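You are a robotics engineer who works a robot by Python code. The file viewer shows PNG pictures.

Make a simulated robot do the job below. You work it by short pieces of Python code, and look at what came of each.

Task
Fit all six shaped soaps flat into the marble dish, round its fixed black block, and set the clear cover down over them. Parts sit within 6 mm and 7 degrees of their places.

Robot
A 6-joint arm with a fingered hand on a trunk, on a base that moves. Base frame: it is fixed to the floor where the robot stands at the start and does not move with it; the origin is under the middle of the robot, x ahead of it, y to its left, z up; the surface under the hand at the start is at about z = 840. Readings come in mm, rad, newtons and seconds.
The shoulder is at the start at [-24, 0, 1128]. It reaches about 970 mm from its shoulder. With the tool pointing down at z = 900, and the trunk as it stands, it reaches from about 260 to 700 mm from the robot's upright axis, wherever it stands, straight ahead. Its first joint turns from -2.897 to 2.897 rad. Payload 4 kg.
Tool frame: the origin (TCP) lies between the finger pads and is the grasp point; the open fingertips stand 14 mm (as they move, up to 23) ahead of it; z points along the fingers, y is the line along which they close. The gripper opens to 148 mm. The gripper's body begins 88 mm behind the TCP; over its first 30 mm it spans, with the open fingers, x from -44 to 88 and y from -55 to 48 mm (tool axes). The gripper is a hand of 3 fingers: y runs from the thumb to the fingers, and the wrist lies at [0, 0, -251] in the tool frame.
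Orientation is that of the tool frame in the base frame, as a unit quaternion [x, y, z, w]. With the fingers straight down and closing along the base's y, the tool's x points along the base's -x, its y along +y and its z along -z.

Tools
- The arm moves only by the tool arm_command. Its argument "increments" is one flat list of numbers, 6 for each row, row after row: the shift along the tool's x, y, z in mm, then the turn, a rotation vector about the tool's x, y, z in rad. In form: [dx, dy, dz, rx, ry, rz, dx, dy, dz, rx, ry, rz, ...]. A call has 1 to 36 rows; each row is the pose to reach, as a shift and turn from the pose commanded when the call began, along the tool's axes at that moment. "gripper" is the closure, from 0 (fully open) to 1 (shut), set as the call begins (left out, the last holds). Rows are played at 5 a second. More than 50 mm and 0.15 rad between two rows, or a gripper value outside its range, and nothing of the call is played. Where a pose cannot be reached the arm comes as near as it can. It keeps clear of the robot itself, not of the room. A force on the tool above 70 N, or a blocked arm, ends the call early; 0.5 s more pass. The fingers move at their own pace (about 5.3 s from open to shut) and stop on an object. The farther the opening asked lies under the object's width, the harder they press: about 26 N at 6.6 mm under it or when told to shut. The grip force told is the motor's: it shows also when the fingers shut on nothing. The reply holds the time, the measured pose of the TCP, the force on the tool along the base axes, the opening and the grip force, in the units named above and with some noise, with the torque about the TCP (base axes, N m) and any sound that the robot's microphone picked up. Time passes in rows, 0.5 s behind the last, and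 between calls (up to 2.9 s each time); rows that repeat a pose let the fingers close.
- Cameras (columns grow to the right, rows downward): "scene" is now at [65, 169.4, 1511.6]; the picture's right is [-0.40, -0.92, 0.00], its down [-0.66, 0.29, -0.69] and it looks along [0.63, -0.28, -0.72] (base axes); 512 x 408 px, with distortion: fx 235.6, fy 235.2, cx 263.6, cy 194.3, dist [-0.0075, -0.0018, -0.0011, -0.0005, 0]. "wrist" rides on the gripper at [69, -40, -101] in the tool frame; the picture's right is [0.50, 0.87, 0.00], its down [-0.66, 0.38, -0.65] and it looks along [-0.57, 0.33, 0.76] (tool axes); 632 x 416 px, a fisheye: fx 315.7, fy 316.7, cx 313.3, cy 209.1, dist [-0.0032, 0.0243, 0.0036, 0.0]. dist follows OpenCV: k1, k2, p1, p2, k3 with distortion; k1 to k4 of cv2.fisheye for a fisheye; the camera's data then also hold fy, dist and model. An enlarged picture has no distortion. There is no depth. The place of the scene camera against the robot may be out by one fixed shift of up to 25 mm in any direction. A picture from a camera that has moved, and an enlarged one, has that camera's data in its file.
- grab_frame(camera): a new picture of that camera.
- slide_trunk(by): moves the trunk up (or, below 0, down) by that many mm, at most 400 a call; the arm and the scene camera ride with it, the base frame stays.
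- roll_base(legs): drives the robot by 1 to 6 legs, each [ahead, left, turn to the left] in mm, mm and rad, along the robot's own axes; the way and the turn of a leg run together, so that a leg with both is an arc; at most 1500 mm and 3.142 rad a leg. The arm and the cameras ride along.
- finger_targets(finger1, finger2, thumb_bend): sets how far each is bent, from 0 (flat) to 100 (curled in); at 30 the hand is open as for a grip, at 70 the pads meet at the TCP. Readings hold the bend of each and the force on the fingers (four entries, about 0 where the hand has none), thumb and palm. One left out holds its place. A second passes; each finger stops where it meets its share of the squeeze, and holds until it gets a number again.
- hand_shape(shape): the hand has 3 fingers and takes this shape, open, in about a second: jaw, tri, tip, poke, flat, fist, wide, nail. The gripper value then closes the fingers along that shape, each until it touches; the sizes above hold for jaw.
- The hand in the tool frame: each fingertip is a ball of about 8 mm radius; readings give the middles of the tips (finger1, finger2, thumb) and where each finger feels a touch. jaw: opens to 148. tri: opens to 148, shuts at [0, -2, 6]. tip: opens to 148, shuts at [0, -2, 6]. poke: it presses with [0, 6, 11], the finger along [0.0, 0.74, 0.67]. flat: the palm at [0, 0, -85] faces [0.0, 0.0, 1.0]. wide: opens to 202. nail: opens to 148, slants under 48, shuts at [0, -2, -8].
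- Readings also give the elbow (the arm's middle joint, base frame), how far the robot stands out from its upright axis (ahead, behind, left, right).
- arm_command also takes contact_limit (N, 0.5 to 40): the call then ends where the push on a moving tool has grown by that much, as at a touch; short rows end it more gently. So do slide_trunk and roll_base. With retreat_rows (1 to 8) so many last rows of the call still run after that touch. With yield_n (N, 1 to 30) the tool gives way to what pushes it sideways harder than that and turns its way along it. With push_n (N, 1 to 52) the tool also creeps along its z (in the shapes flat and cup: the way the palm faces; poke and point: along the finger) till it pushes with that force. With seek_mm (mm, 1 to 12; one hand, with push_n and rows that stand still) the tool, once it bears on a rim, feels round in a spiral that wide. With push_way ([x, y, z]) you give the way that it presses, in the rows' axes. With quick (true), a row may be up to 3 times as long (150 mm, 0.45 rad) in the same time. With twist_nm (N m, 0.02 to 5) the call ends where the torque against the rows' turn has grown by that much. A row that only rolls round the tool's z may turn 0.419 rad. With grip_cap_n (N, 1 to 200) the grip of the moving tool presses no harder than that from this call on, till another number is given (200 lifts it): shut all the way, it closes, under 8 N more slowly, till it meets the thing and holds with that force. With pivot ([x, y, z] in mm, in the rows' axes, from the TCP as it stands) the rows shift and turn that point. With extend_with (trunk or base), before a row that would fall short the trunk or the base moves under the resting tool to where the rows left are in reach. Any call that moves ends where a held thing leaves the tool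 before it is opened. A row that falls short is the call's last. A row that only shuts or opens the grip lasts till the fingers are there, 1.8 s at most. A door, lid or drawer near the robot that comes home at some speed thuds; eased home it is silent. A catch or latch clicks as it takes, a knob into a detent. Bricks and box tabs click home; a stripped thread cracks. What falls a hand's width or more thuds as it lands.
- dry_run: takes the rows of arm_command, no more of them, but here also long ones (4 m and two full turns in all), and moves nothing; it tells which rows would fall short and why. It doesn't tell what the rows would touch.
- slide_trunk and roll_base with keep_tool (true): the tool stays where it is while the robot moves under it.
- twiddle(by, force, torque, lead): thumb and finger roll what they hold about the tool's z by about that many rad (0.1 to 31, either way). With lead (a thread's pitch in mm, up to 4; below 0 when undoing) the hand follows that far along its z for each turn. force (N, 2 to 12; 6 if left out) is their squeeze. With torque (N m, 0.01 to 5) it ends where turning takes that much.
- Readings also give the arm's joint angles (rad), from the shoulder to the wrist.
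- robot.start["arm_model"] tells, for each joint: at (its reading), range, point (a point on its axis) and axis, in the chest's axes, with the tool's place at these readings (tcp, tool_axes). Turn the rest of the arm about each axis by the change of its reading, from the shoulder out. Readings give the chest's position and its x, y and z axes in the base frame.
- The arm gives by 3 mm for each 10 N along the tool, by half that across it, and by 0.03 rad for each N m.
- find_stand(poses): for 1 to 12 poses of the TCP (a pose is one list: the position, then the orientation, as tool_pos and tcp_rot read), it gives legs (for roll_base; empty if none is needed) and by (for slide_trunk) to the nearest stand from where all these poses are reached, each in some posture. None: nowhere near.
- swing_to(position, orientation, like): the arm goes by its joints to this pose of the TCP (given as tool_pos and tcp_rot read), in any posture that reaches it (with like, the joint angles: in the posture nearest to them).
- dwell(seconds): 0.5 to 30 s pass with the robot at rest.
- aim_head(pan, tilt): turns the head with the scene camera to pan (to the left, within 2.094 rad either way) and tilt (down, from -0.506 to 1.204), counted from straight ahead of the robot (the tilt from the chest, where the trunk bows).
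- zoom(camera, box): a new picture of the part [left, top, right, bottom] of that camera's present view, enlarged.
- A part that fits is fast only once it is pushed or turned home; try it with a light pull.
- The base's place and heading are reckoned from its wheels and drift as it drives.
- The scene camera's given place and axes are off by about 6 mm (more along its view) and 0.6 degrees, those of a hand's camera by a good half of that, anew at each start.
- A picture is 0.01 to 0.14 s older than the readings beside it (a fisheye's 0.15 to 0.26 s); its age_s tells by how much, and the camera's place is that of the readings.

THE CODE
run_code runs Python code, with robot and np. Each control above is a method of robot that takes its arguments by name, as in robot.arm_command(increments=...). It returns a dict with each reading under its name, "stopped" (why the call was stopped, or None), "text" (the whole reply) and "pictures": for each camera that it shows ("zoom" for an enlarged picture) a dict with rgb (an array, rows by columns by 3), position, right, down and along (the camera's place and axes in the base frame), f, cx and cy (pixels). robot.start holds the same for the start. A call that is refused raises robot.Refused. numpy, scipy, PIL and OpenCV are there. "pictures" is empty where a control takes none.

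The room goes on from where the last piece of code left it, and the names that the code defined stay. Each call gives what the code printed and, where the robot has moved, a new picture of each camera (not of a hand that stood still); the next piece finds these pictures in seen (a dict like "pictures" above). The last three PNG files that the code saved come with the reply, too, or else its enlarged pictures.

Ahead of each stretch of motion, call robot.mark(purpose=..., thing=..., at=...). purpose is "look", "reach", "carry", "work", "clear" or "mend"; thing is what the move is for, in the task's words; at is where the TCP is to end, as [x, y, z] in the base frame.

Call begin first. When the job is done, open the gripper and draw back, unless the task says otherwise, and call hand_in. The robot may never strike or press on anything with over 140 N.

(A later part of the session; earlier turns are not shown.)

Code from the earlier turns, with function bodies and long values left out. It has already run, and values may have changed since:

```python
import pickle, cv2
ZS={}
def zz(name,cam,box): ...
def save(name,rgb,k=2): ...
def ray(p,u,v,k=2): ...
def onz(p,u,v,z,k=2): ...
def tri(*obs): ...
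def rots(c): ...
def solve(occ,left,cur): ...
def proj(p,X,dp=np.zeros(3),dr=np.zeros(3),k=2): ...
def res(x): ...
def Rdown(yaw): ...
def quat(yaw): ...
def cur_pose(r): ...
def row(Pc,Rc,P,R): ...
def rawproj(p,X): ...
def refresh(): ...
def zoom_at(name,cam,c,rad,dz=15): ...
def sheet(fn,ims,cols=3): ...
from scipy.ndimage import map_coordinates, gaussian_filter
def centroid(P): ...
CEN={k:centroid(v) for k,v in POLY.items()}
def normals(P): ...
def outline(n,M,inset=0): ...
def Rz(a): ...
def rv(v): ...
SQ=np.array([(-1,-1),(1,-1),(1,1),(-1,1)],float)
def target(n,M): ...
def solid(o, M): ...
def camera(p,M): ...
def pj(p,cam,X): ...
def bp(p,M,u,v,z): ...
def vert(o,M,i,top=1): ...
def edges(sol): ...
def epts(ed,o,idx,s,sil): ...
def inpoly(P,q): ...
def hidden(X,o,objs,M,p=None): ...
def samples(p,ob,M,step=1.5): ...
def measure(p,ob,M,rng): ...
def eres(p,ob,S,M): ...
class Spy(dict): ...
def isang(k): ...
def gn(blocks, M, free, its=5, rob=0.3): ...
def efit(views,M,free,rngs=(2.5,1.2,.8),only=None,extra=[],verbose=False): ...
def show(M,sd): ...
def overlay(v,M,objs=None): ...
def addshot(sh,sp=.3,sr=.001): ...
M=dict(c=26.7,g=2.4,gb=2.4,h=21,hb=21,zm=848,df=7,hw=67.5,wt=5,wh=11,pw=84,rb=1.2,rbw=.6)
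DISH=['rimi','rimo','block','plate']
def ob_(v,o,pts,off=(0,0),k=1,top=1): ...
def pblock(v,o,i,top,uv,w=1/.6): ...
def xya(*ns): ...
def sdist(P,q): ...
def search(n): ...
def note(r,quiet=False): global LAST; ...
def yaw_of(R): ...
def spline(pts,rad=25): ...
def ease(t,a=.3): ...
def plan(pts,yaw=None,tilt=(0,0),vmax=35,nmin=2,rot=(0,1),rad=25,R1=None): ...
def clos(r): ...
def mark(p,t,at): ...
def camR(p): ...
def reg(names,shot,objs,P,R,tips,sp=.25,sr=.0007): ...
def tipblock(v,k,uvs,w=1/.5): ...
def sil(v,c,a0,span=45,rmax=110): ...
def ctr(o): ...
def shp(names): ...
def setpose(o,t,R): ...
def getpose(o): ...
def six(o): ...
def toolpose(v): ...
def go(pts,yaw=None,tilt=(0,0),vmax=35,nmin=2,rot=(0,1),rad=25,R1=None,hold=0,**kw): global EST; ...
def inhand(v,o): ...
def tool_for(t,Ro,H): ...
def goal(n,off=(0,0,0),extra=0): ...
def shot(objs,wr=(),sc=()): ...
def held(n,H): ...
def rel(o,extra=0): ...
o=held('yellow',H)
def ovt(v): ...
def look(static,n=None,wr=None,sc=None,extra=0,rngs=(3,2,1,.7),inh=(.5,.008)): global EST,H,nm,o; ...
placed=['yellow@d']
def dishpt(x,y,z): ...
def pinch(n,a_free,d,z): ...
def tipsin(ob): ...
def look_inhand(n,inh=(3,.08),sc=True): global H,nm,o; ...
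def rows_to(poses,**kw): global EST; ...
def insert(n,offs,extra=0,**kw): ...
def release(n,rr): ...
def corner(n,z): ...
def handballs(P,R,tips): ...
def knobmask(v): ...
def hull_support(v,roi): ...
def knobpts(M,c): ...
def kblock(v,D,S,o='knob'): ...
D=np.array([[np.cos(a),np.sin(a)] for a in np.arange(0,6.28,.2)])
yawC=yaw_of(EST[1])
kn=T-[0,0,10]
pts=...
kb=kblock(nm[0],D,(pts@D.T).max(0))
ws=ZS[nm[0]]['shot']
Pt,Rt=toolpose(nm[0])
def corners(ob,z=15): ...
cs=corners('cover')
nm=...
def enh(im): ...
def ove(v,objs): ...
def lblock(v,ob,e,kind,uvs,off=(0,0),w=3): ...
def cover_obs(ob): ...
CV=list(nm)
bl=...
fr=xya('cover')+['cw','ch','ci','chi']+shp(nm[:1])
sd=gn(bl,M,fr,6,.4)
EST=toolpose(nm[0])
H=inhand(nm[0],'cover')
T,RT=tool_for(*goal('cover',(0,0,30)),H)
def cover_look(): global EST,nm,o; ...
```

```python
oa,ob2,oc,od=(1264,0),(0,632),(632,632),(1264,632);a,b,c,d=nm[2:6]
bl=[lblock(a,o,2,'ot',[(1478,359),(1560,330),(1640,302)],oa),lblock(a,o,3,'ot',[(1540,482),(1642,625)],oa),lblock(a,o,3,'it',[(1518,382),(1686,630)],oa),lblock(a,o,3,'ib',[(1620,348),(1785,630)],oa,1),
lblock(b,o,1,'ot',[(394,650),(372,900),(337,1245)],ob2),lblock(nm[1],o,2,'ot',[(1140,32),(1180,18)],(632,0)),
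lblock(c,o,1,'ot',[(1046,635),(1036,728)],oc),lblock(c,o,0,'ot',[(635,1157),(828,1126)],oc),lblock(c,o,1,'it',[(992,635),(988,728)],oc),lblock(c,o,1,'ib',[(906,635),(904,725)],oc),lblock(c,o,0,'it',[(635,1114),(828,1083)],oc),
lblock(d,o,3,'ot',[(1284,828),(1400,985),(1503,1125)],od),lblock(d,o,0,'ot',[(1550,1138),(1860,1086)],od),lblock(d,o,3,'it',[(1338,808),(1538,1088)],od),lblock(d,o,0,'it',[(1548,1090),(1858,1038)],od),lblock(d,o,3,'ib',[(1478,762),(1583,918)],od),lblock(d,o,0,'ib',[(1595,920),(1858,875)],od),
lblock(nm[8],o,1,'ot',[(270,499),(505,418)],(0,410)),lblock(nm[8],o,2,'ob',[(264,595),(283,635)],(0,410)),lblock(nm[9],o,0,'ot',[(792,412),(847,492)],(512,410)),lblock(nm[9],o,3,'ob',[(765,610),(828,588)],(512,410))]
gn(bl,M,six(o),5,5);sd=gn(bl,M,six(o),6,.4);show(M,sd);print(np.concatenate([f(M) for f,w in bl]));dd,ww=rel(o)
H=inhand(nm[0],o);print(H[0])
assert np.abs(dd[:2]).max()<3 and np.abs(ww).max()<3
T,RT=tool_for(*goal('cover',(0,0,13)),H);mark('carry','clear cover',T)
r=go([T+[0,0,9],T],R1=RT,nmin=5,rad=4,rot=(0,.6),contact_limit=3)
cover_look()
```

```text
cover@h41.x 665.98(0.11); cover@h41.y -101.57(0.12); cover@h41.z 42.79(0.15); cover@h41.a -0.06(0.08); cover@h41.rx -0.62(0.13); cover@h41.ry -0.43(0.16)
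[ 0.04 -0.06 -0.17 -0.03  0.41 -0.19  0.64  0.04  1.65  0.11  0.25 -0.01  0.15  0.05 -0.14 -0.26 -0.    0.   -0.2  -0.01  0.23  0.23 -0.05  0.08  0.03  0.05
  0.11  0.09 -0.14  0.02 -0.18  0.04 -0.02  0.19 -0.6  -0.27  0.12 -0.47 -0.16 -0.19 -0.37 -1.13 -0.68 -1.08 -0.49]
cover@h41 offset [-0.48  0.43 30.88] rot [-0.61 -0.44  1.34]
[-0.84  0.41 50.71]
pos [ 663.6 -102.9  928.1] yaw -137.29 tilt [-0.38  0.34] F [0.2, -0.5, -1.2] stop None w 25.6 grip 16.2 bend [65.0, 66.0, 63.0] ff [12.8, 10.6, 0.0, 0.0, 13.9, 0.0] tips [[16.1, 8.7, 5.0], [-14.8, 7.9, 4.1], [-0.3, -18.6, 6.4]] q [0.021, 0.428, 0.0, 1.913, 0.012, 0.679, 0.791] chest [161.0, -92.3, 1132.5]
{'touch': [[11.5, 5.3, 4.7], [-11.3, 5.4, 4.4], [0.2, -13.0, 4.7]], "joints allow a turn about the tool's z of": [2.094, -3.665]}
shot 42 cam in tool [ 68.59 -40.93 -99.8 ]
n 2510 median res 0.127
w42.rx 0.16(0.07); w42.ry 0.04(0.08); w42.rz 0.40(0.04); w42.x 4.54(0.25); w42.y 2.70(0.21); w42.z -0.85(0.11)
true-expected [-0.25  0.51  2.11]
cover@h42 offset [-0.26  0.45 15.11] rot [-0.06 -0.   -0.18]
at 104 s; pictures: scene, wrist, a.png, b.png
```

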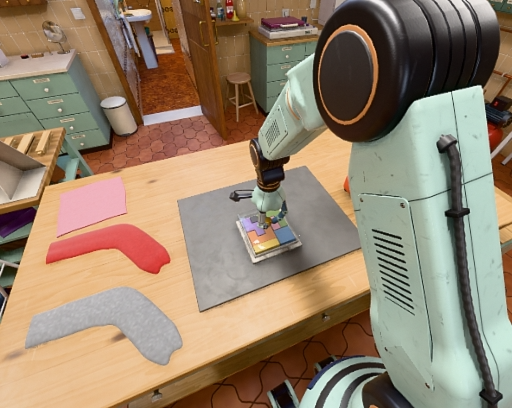

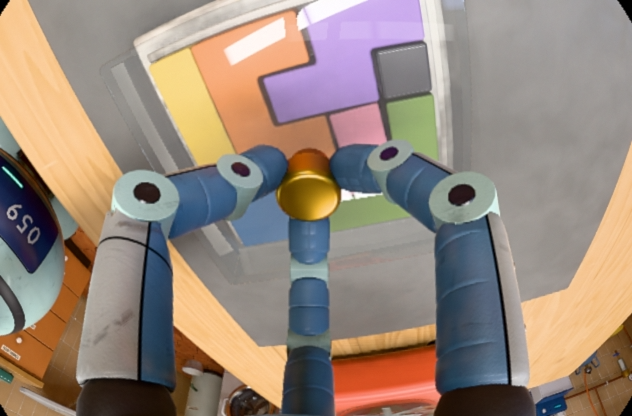

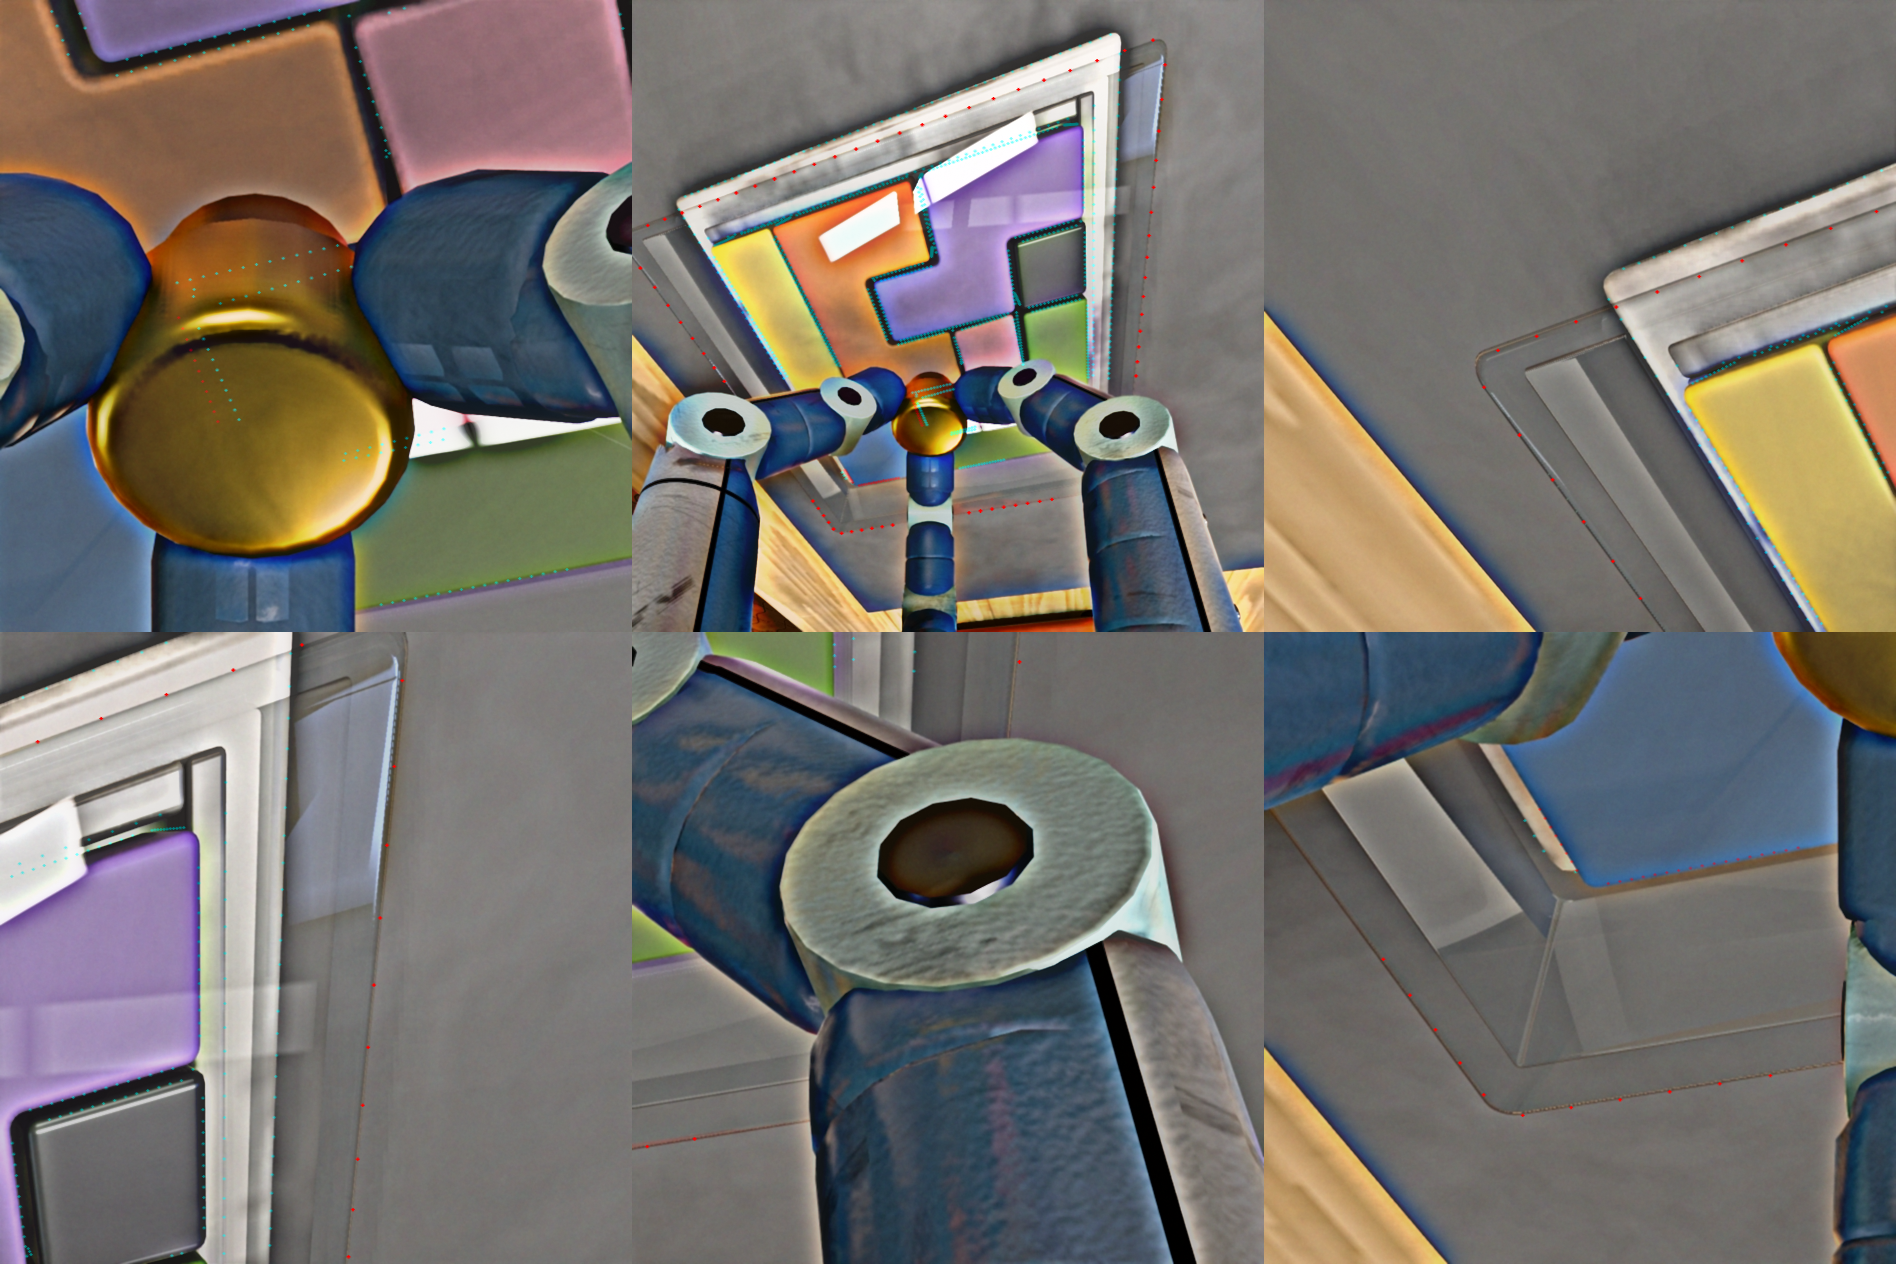

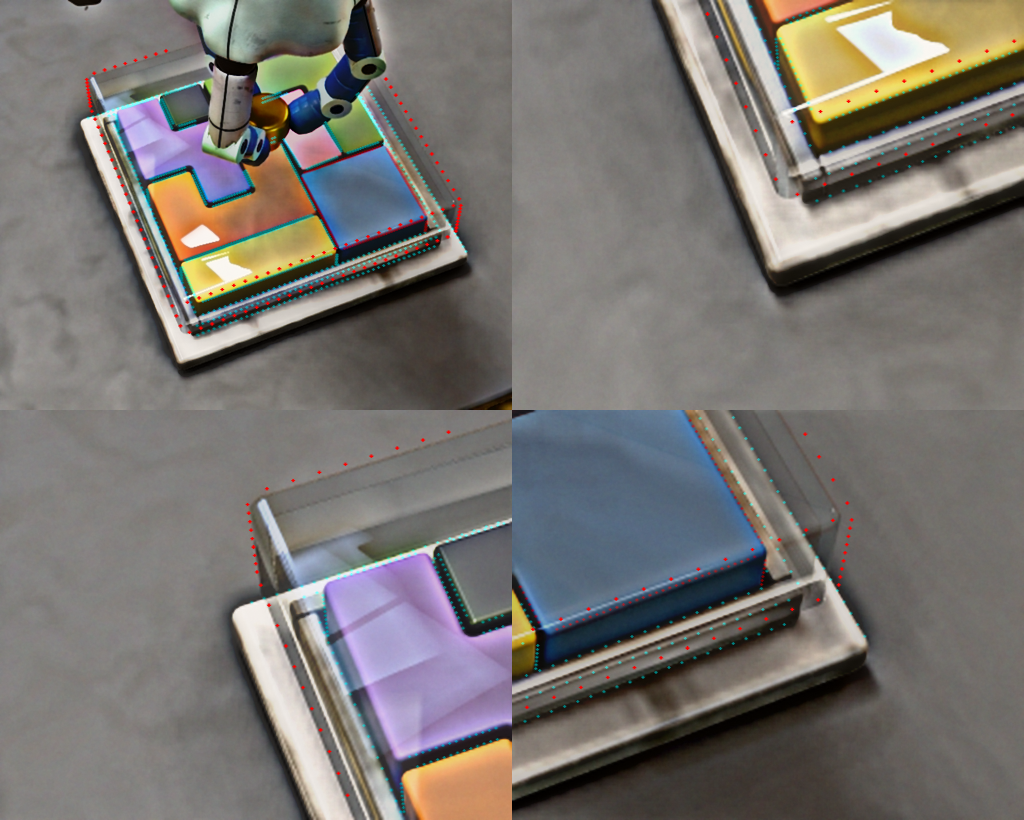

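```python
r=insert('cover',[(0,0,13.8),(0,0,11.8),(0,0,9.5),(0,0,7),(0,0,4.5),(0,0,2.7),(0,0,1.2),(0,0,0),(0,0,-1)],contact_limit=4)
cover_look()
```

```text
pos [ 664.3 -103.7  916.3] yaw -137.29 tilt [-0.38  0.34] F [0.7, 0.0, -0.5] stop stopped in row 9: the force on the tool changed by as much as was asked; the commanded pose now lies on the row's line, as far along as the tool got w 25.1 grip 16.0 bend [65.0, 66.0, 63.0] ff [13.0, 10.3, 0.0, 0.0, 14.8, 0.0] tips [[15.6, 8.4, 5.5], [-14.8, 7.9, 4.1], [-0.3, -18.6, 6.4]] q [0.024, 0.454, 0.0, 1.915, 0.014, 0.651, 0.785] chest [160.8, -92.2, 1132.5]
{'touch': [[11.7, 4.8, 5.1], [-11.1, 5.4, 4.2], [-0.1, -12.8, 4.9]], "joints allow a turn about the tool's z of": [2.094, -3.665], 'stopped in row 9': "the force on the tool changed by as much as was asked; the commanded pose now lies on the row's line, as far along as the tool got"}
shot 43 cam in tool [ 68.03 -40.76 -98.8 ]
n 2497 median res 0.128
w43.rx 0.16(0.07); w43.ry 0.05(0.08); w43.rz 0.36(0.04); w43.x 4.93(0.23); w43.y 2.47(0.19); w43.z -3.36(0.10)
true-expected [ 0.07 -0.75 -3.5 ]
cover@h43 offset [ 0.53 -1.08 -0.19] rot [-0.06  0.03 -0.15]
at 107 s; pictures: scene, wrist, a.png, b.png
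```

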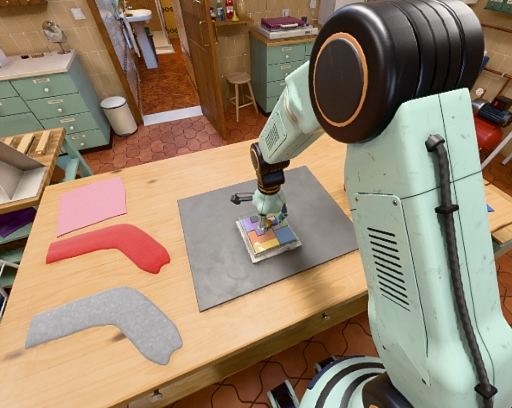

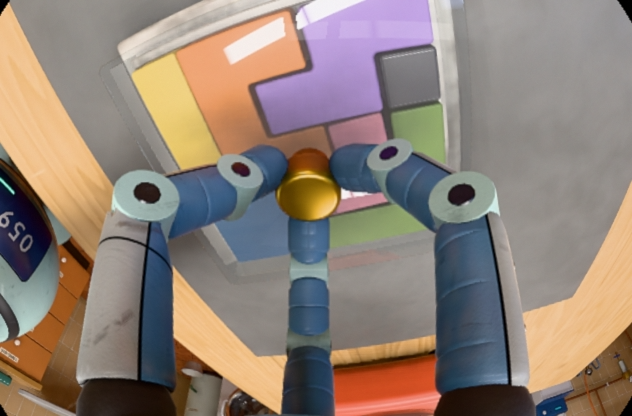

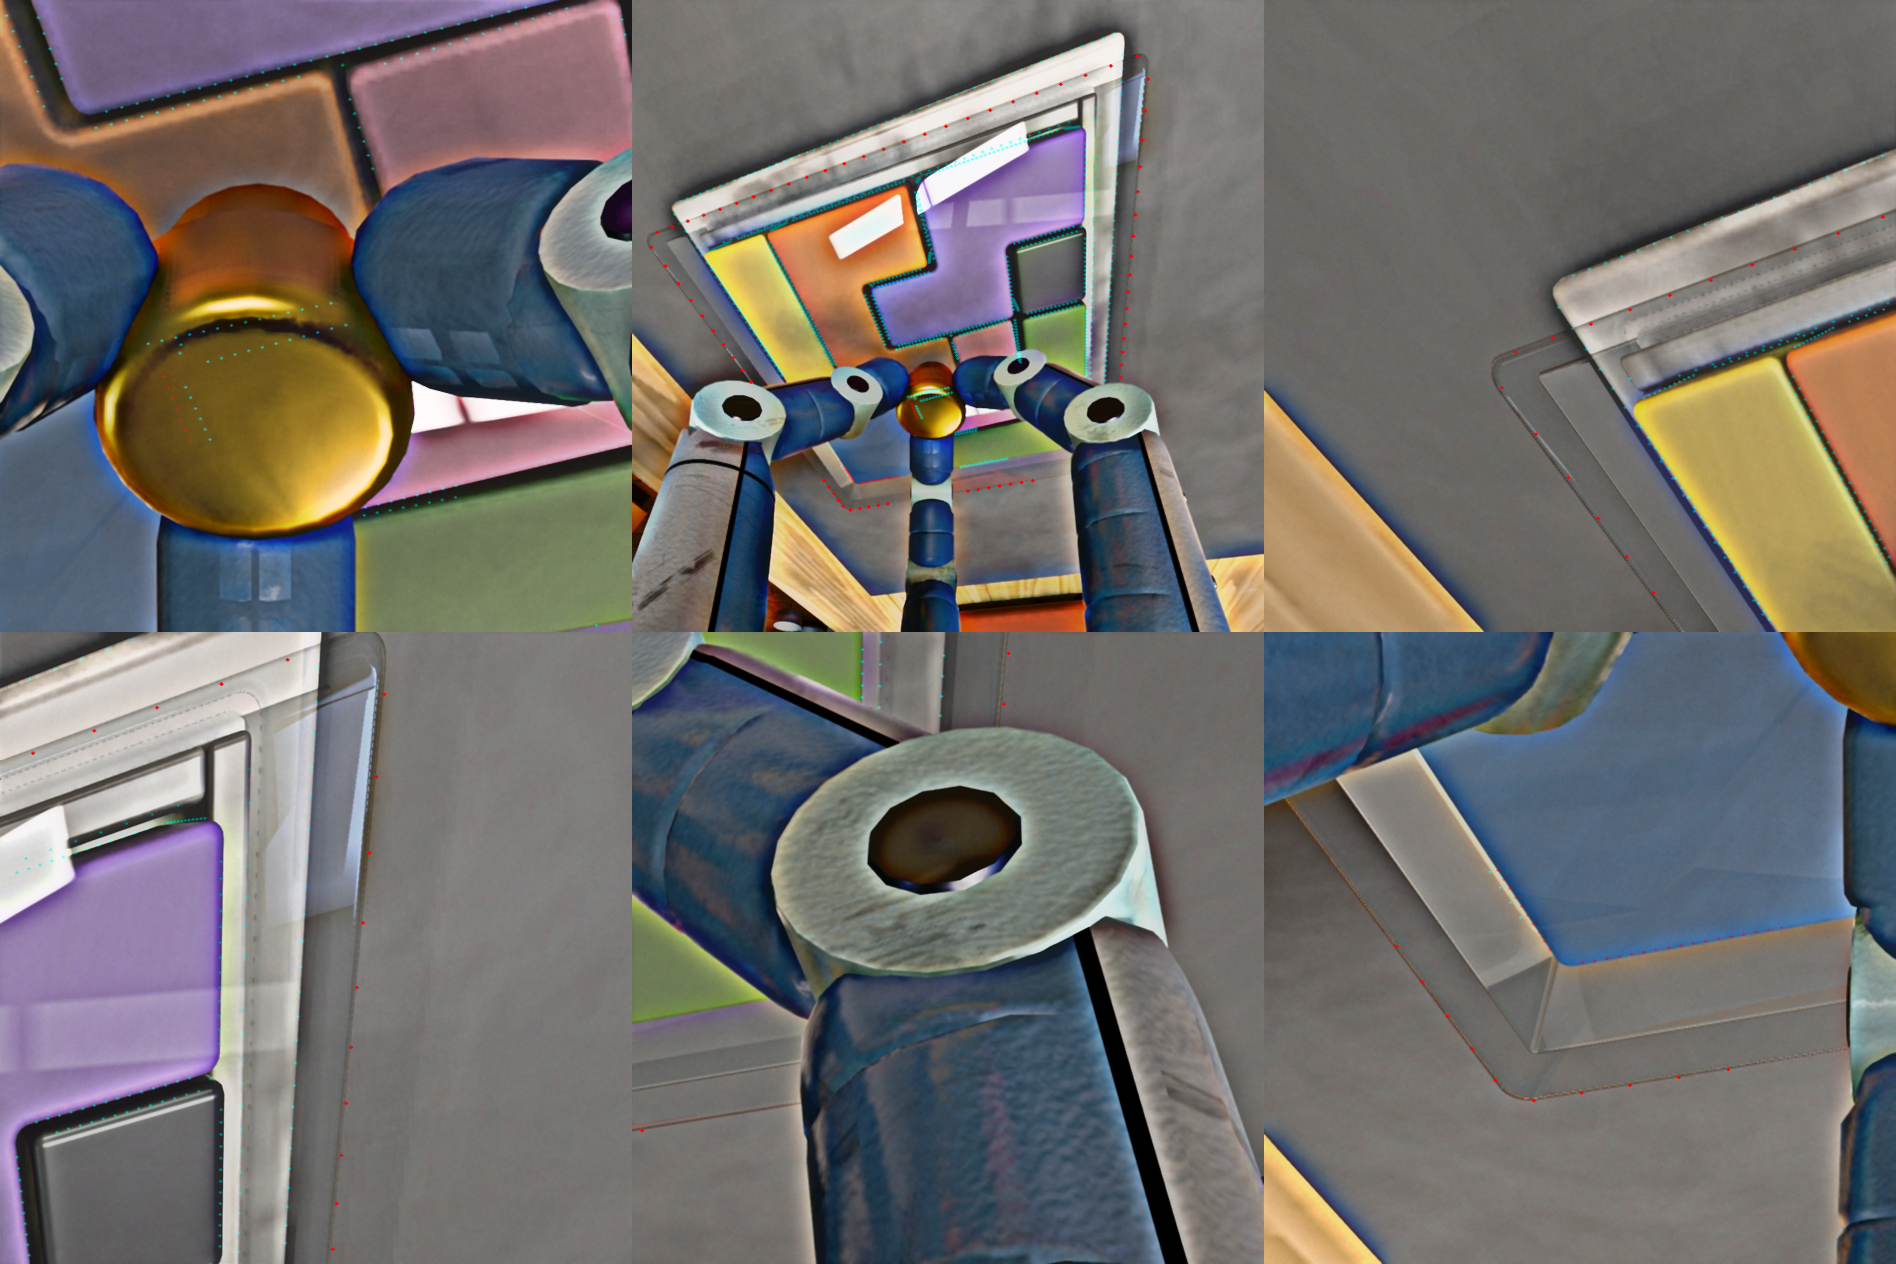

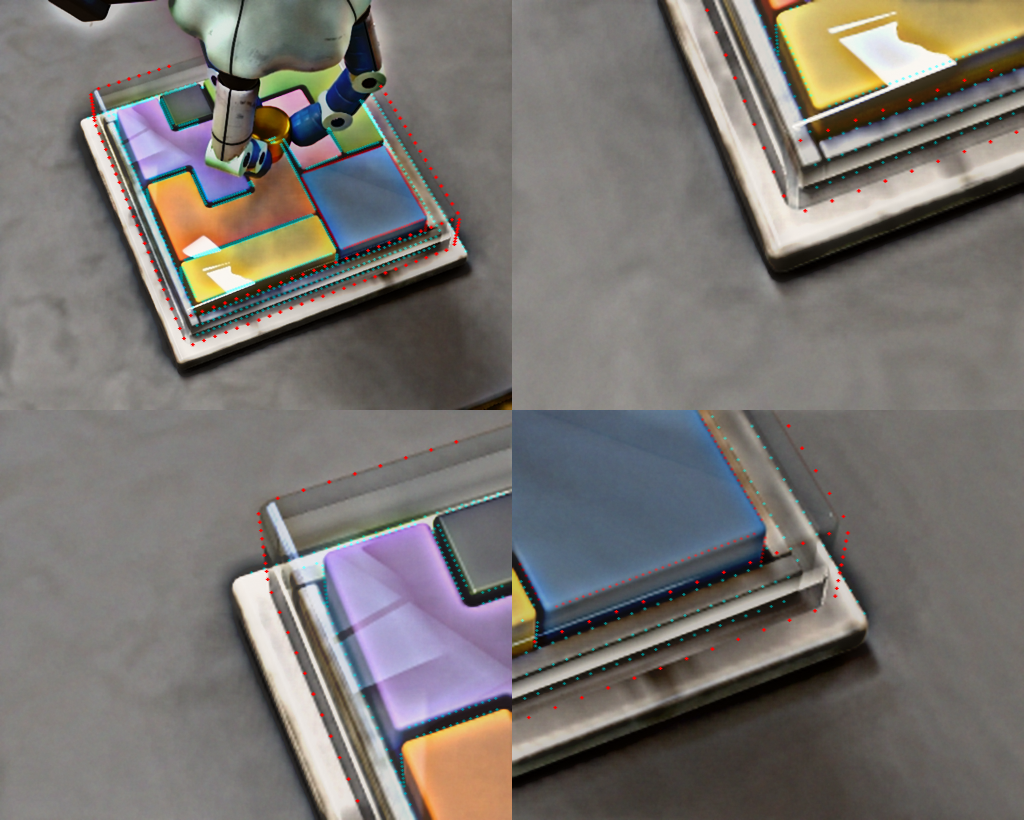

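```python
if release('clear cover',29):
    T=np.array([600.,-220,1030]);mark('clear','clear cover',T)
    r=go([EST[0]+[0,0,70],T],yaw_of(EST[1]),nmin=14,rad=35,gripper=0)
    c=ctr('rimo')
    nm=shot(DISH+placed,[(c+[0,0,15],120)],[(c+[0,0,15],125),(c+[0,0,40],30),(dishpt(-70,70,10),45),(dishpt(-70,-70,10),45)])
    efit(nm[1:],M,shp(nm[1:]),only=DISH+placed,rngs=(1,.7))
    efit(nm[1:2],M,xya(*placed),only=placed,rngs=(1,.7));[rel(x) for x in placed]
    save('a.png',ZS[nm[1]]['rgb']);sheet('b.png',[ZS[nm[0]]['rgb'],overlay(nm[3],M,[o]),overlay(nm[4],M,[o])])
```

```text
pos [ 664.3 -103.6  916.2] yaw -137.29 tilt [-0.38  0.34] F [-0.4, 0.0, 0.0] stop None w 41.9 grip 0.0 bend [59.0, 59.0, 58.0] ff [0.1, 0.0, 0.0, 0.1, 0.0, 0.0] tips [[24.5, 14.3, 5.8], [-24.7, 15.3, 5.8], [0.3, -27.8, 4.5]] q [0.024, 0.454, 0.0, 1.915, 0.014, 0.651, 0.785] chest [160.7, -92.2, 1132.5]
{'mean force': [0.03, -0.22, 0.24], "joints allow a turn about the tool's z of": [2.094, -3.665]}
pos [ 595.5 -222.  1033.2] yaw -137.08 tilt [-0.02 -0.26] F [0.0, 0.3, -0.2] stop None w 147.9 grip 0.2 bend [30.0, 30.0, 30.0] ff [0.1, 0.0, 0.0, 0.0, 0.0, 0.0] tips [[70.6, 41.3, 6.0], [-71.1, 40.6, 5.8], [-0.1, -81.8, 5.9]] q [0.321, 0.148, 0.0, 2.004, 0.051, 0.866, 0.468] chest [160.8, -92.3, 1132.5]
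{"joints allow a turn about the tool's z of": [2.443, -3.491]}
shot 44 cam in tool [  69.43  -40.79 -100.85]
n 2057 median res 0.126
n 823 median res 0.068
yellow@d offset [-0.99  0.68  0.  ] rot [ 0.    0.   -0.17]
orange@d offset [-1.79  0.53  0.  ] rot [0.   0.   0.06]
purple@d offset [-0.45 -0.09  0.  ] rot [0. 0. 0.]
blue@d offset [-0.6   0.62  0.  ] rot [ 0.    0.   -0.17]
green@d offset [ 0.72 -0.42  0.  ] rot [0.   0.   0.15]
pink@d offset [-0.28 -0.18  0.  ] rot [0.   0.   3.03]
at 111 s; pictures: scene, wrist, a.png, b.png
```

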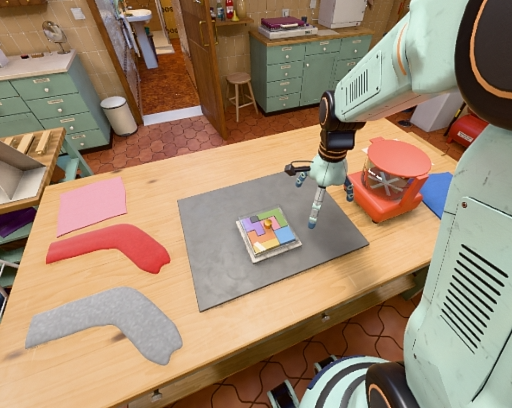

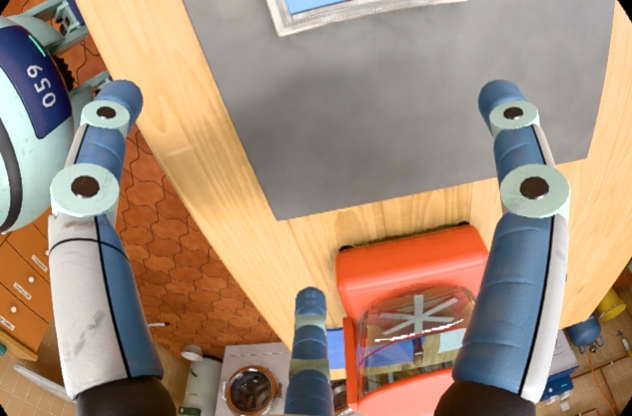

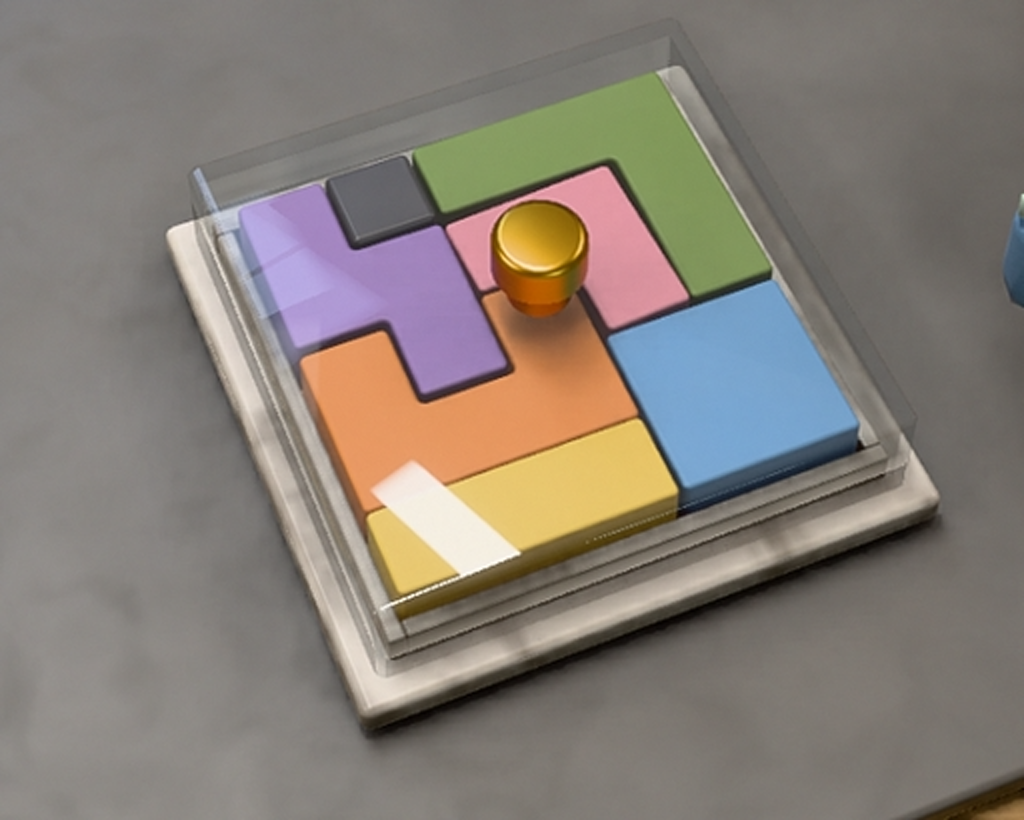

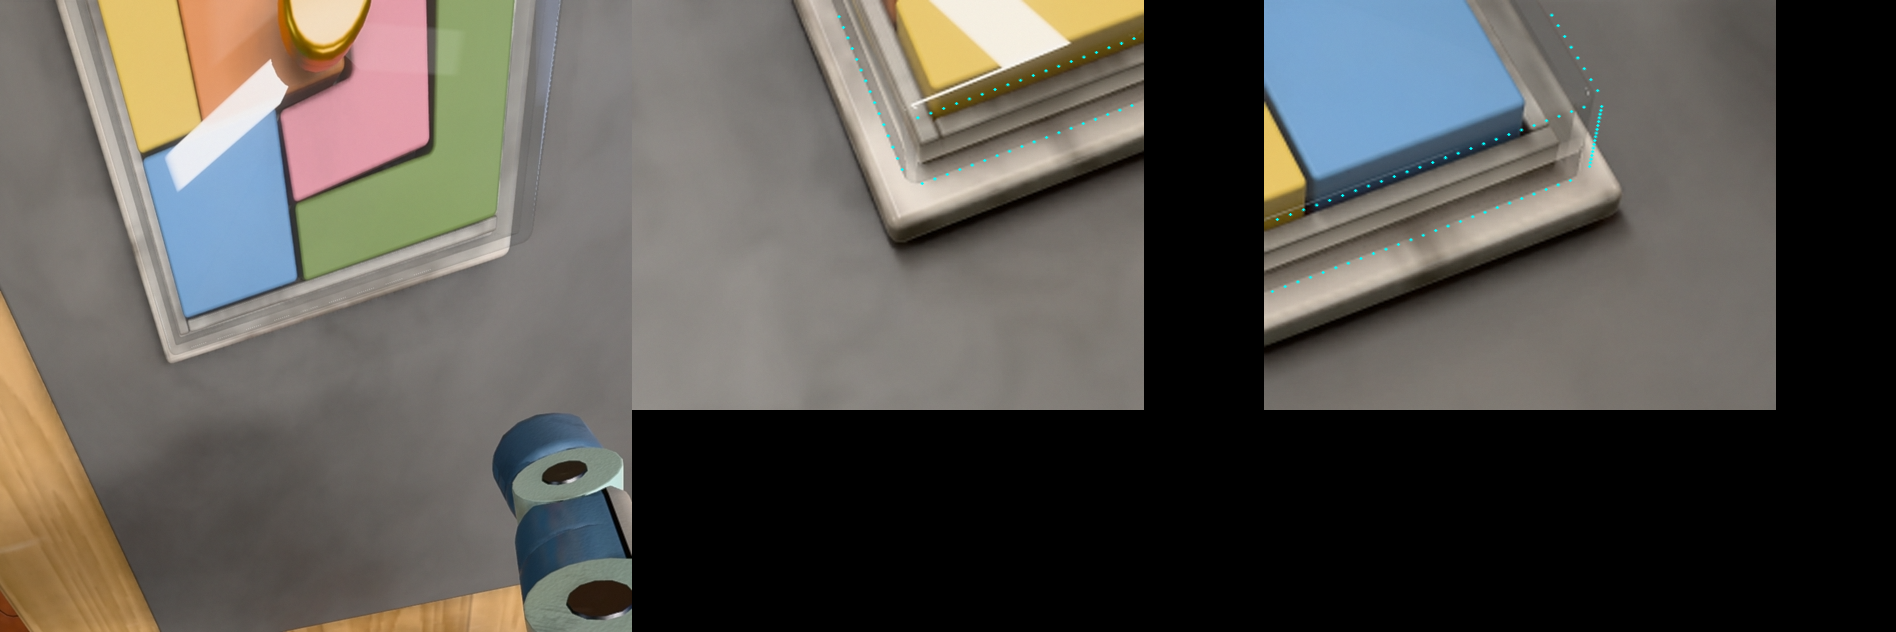

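Request:
hand_in()

```text
Handed in.
```

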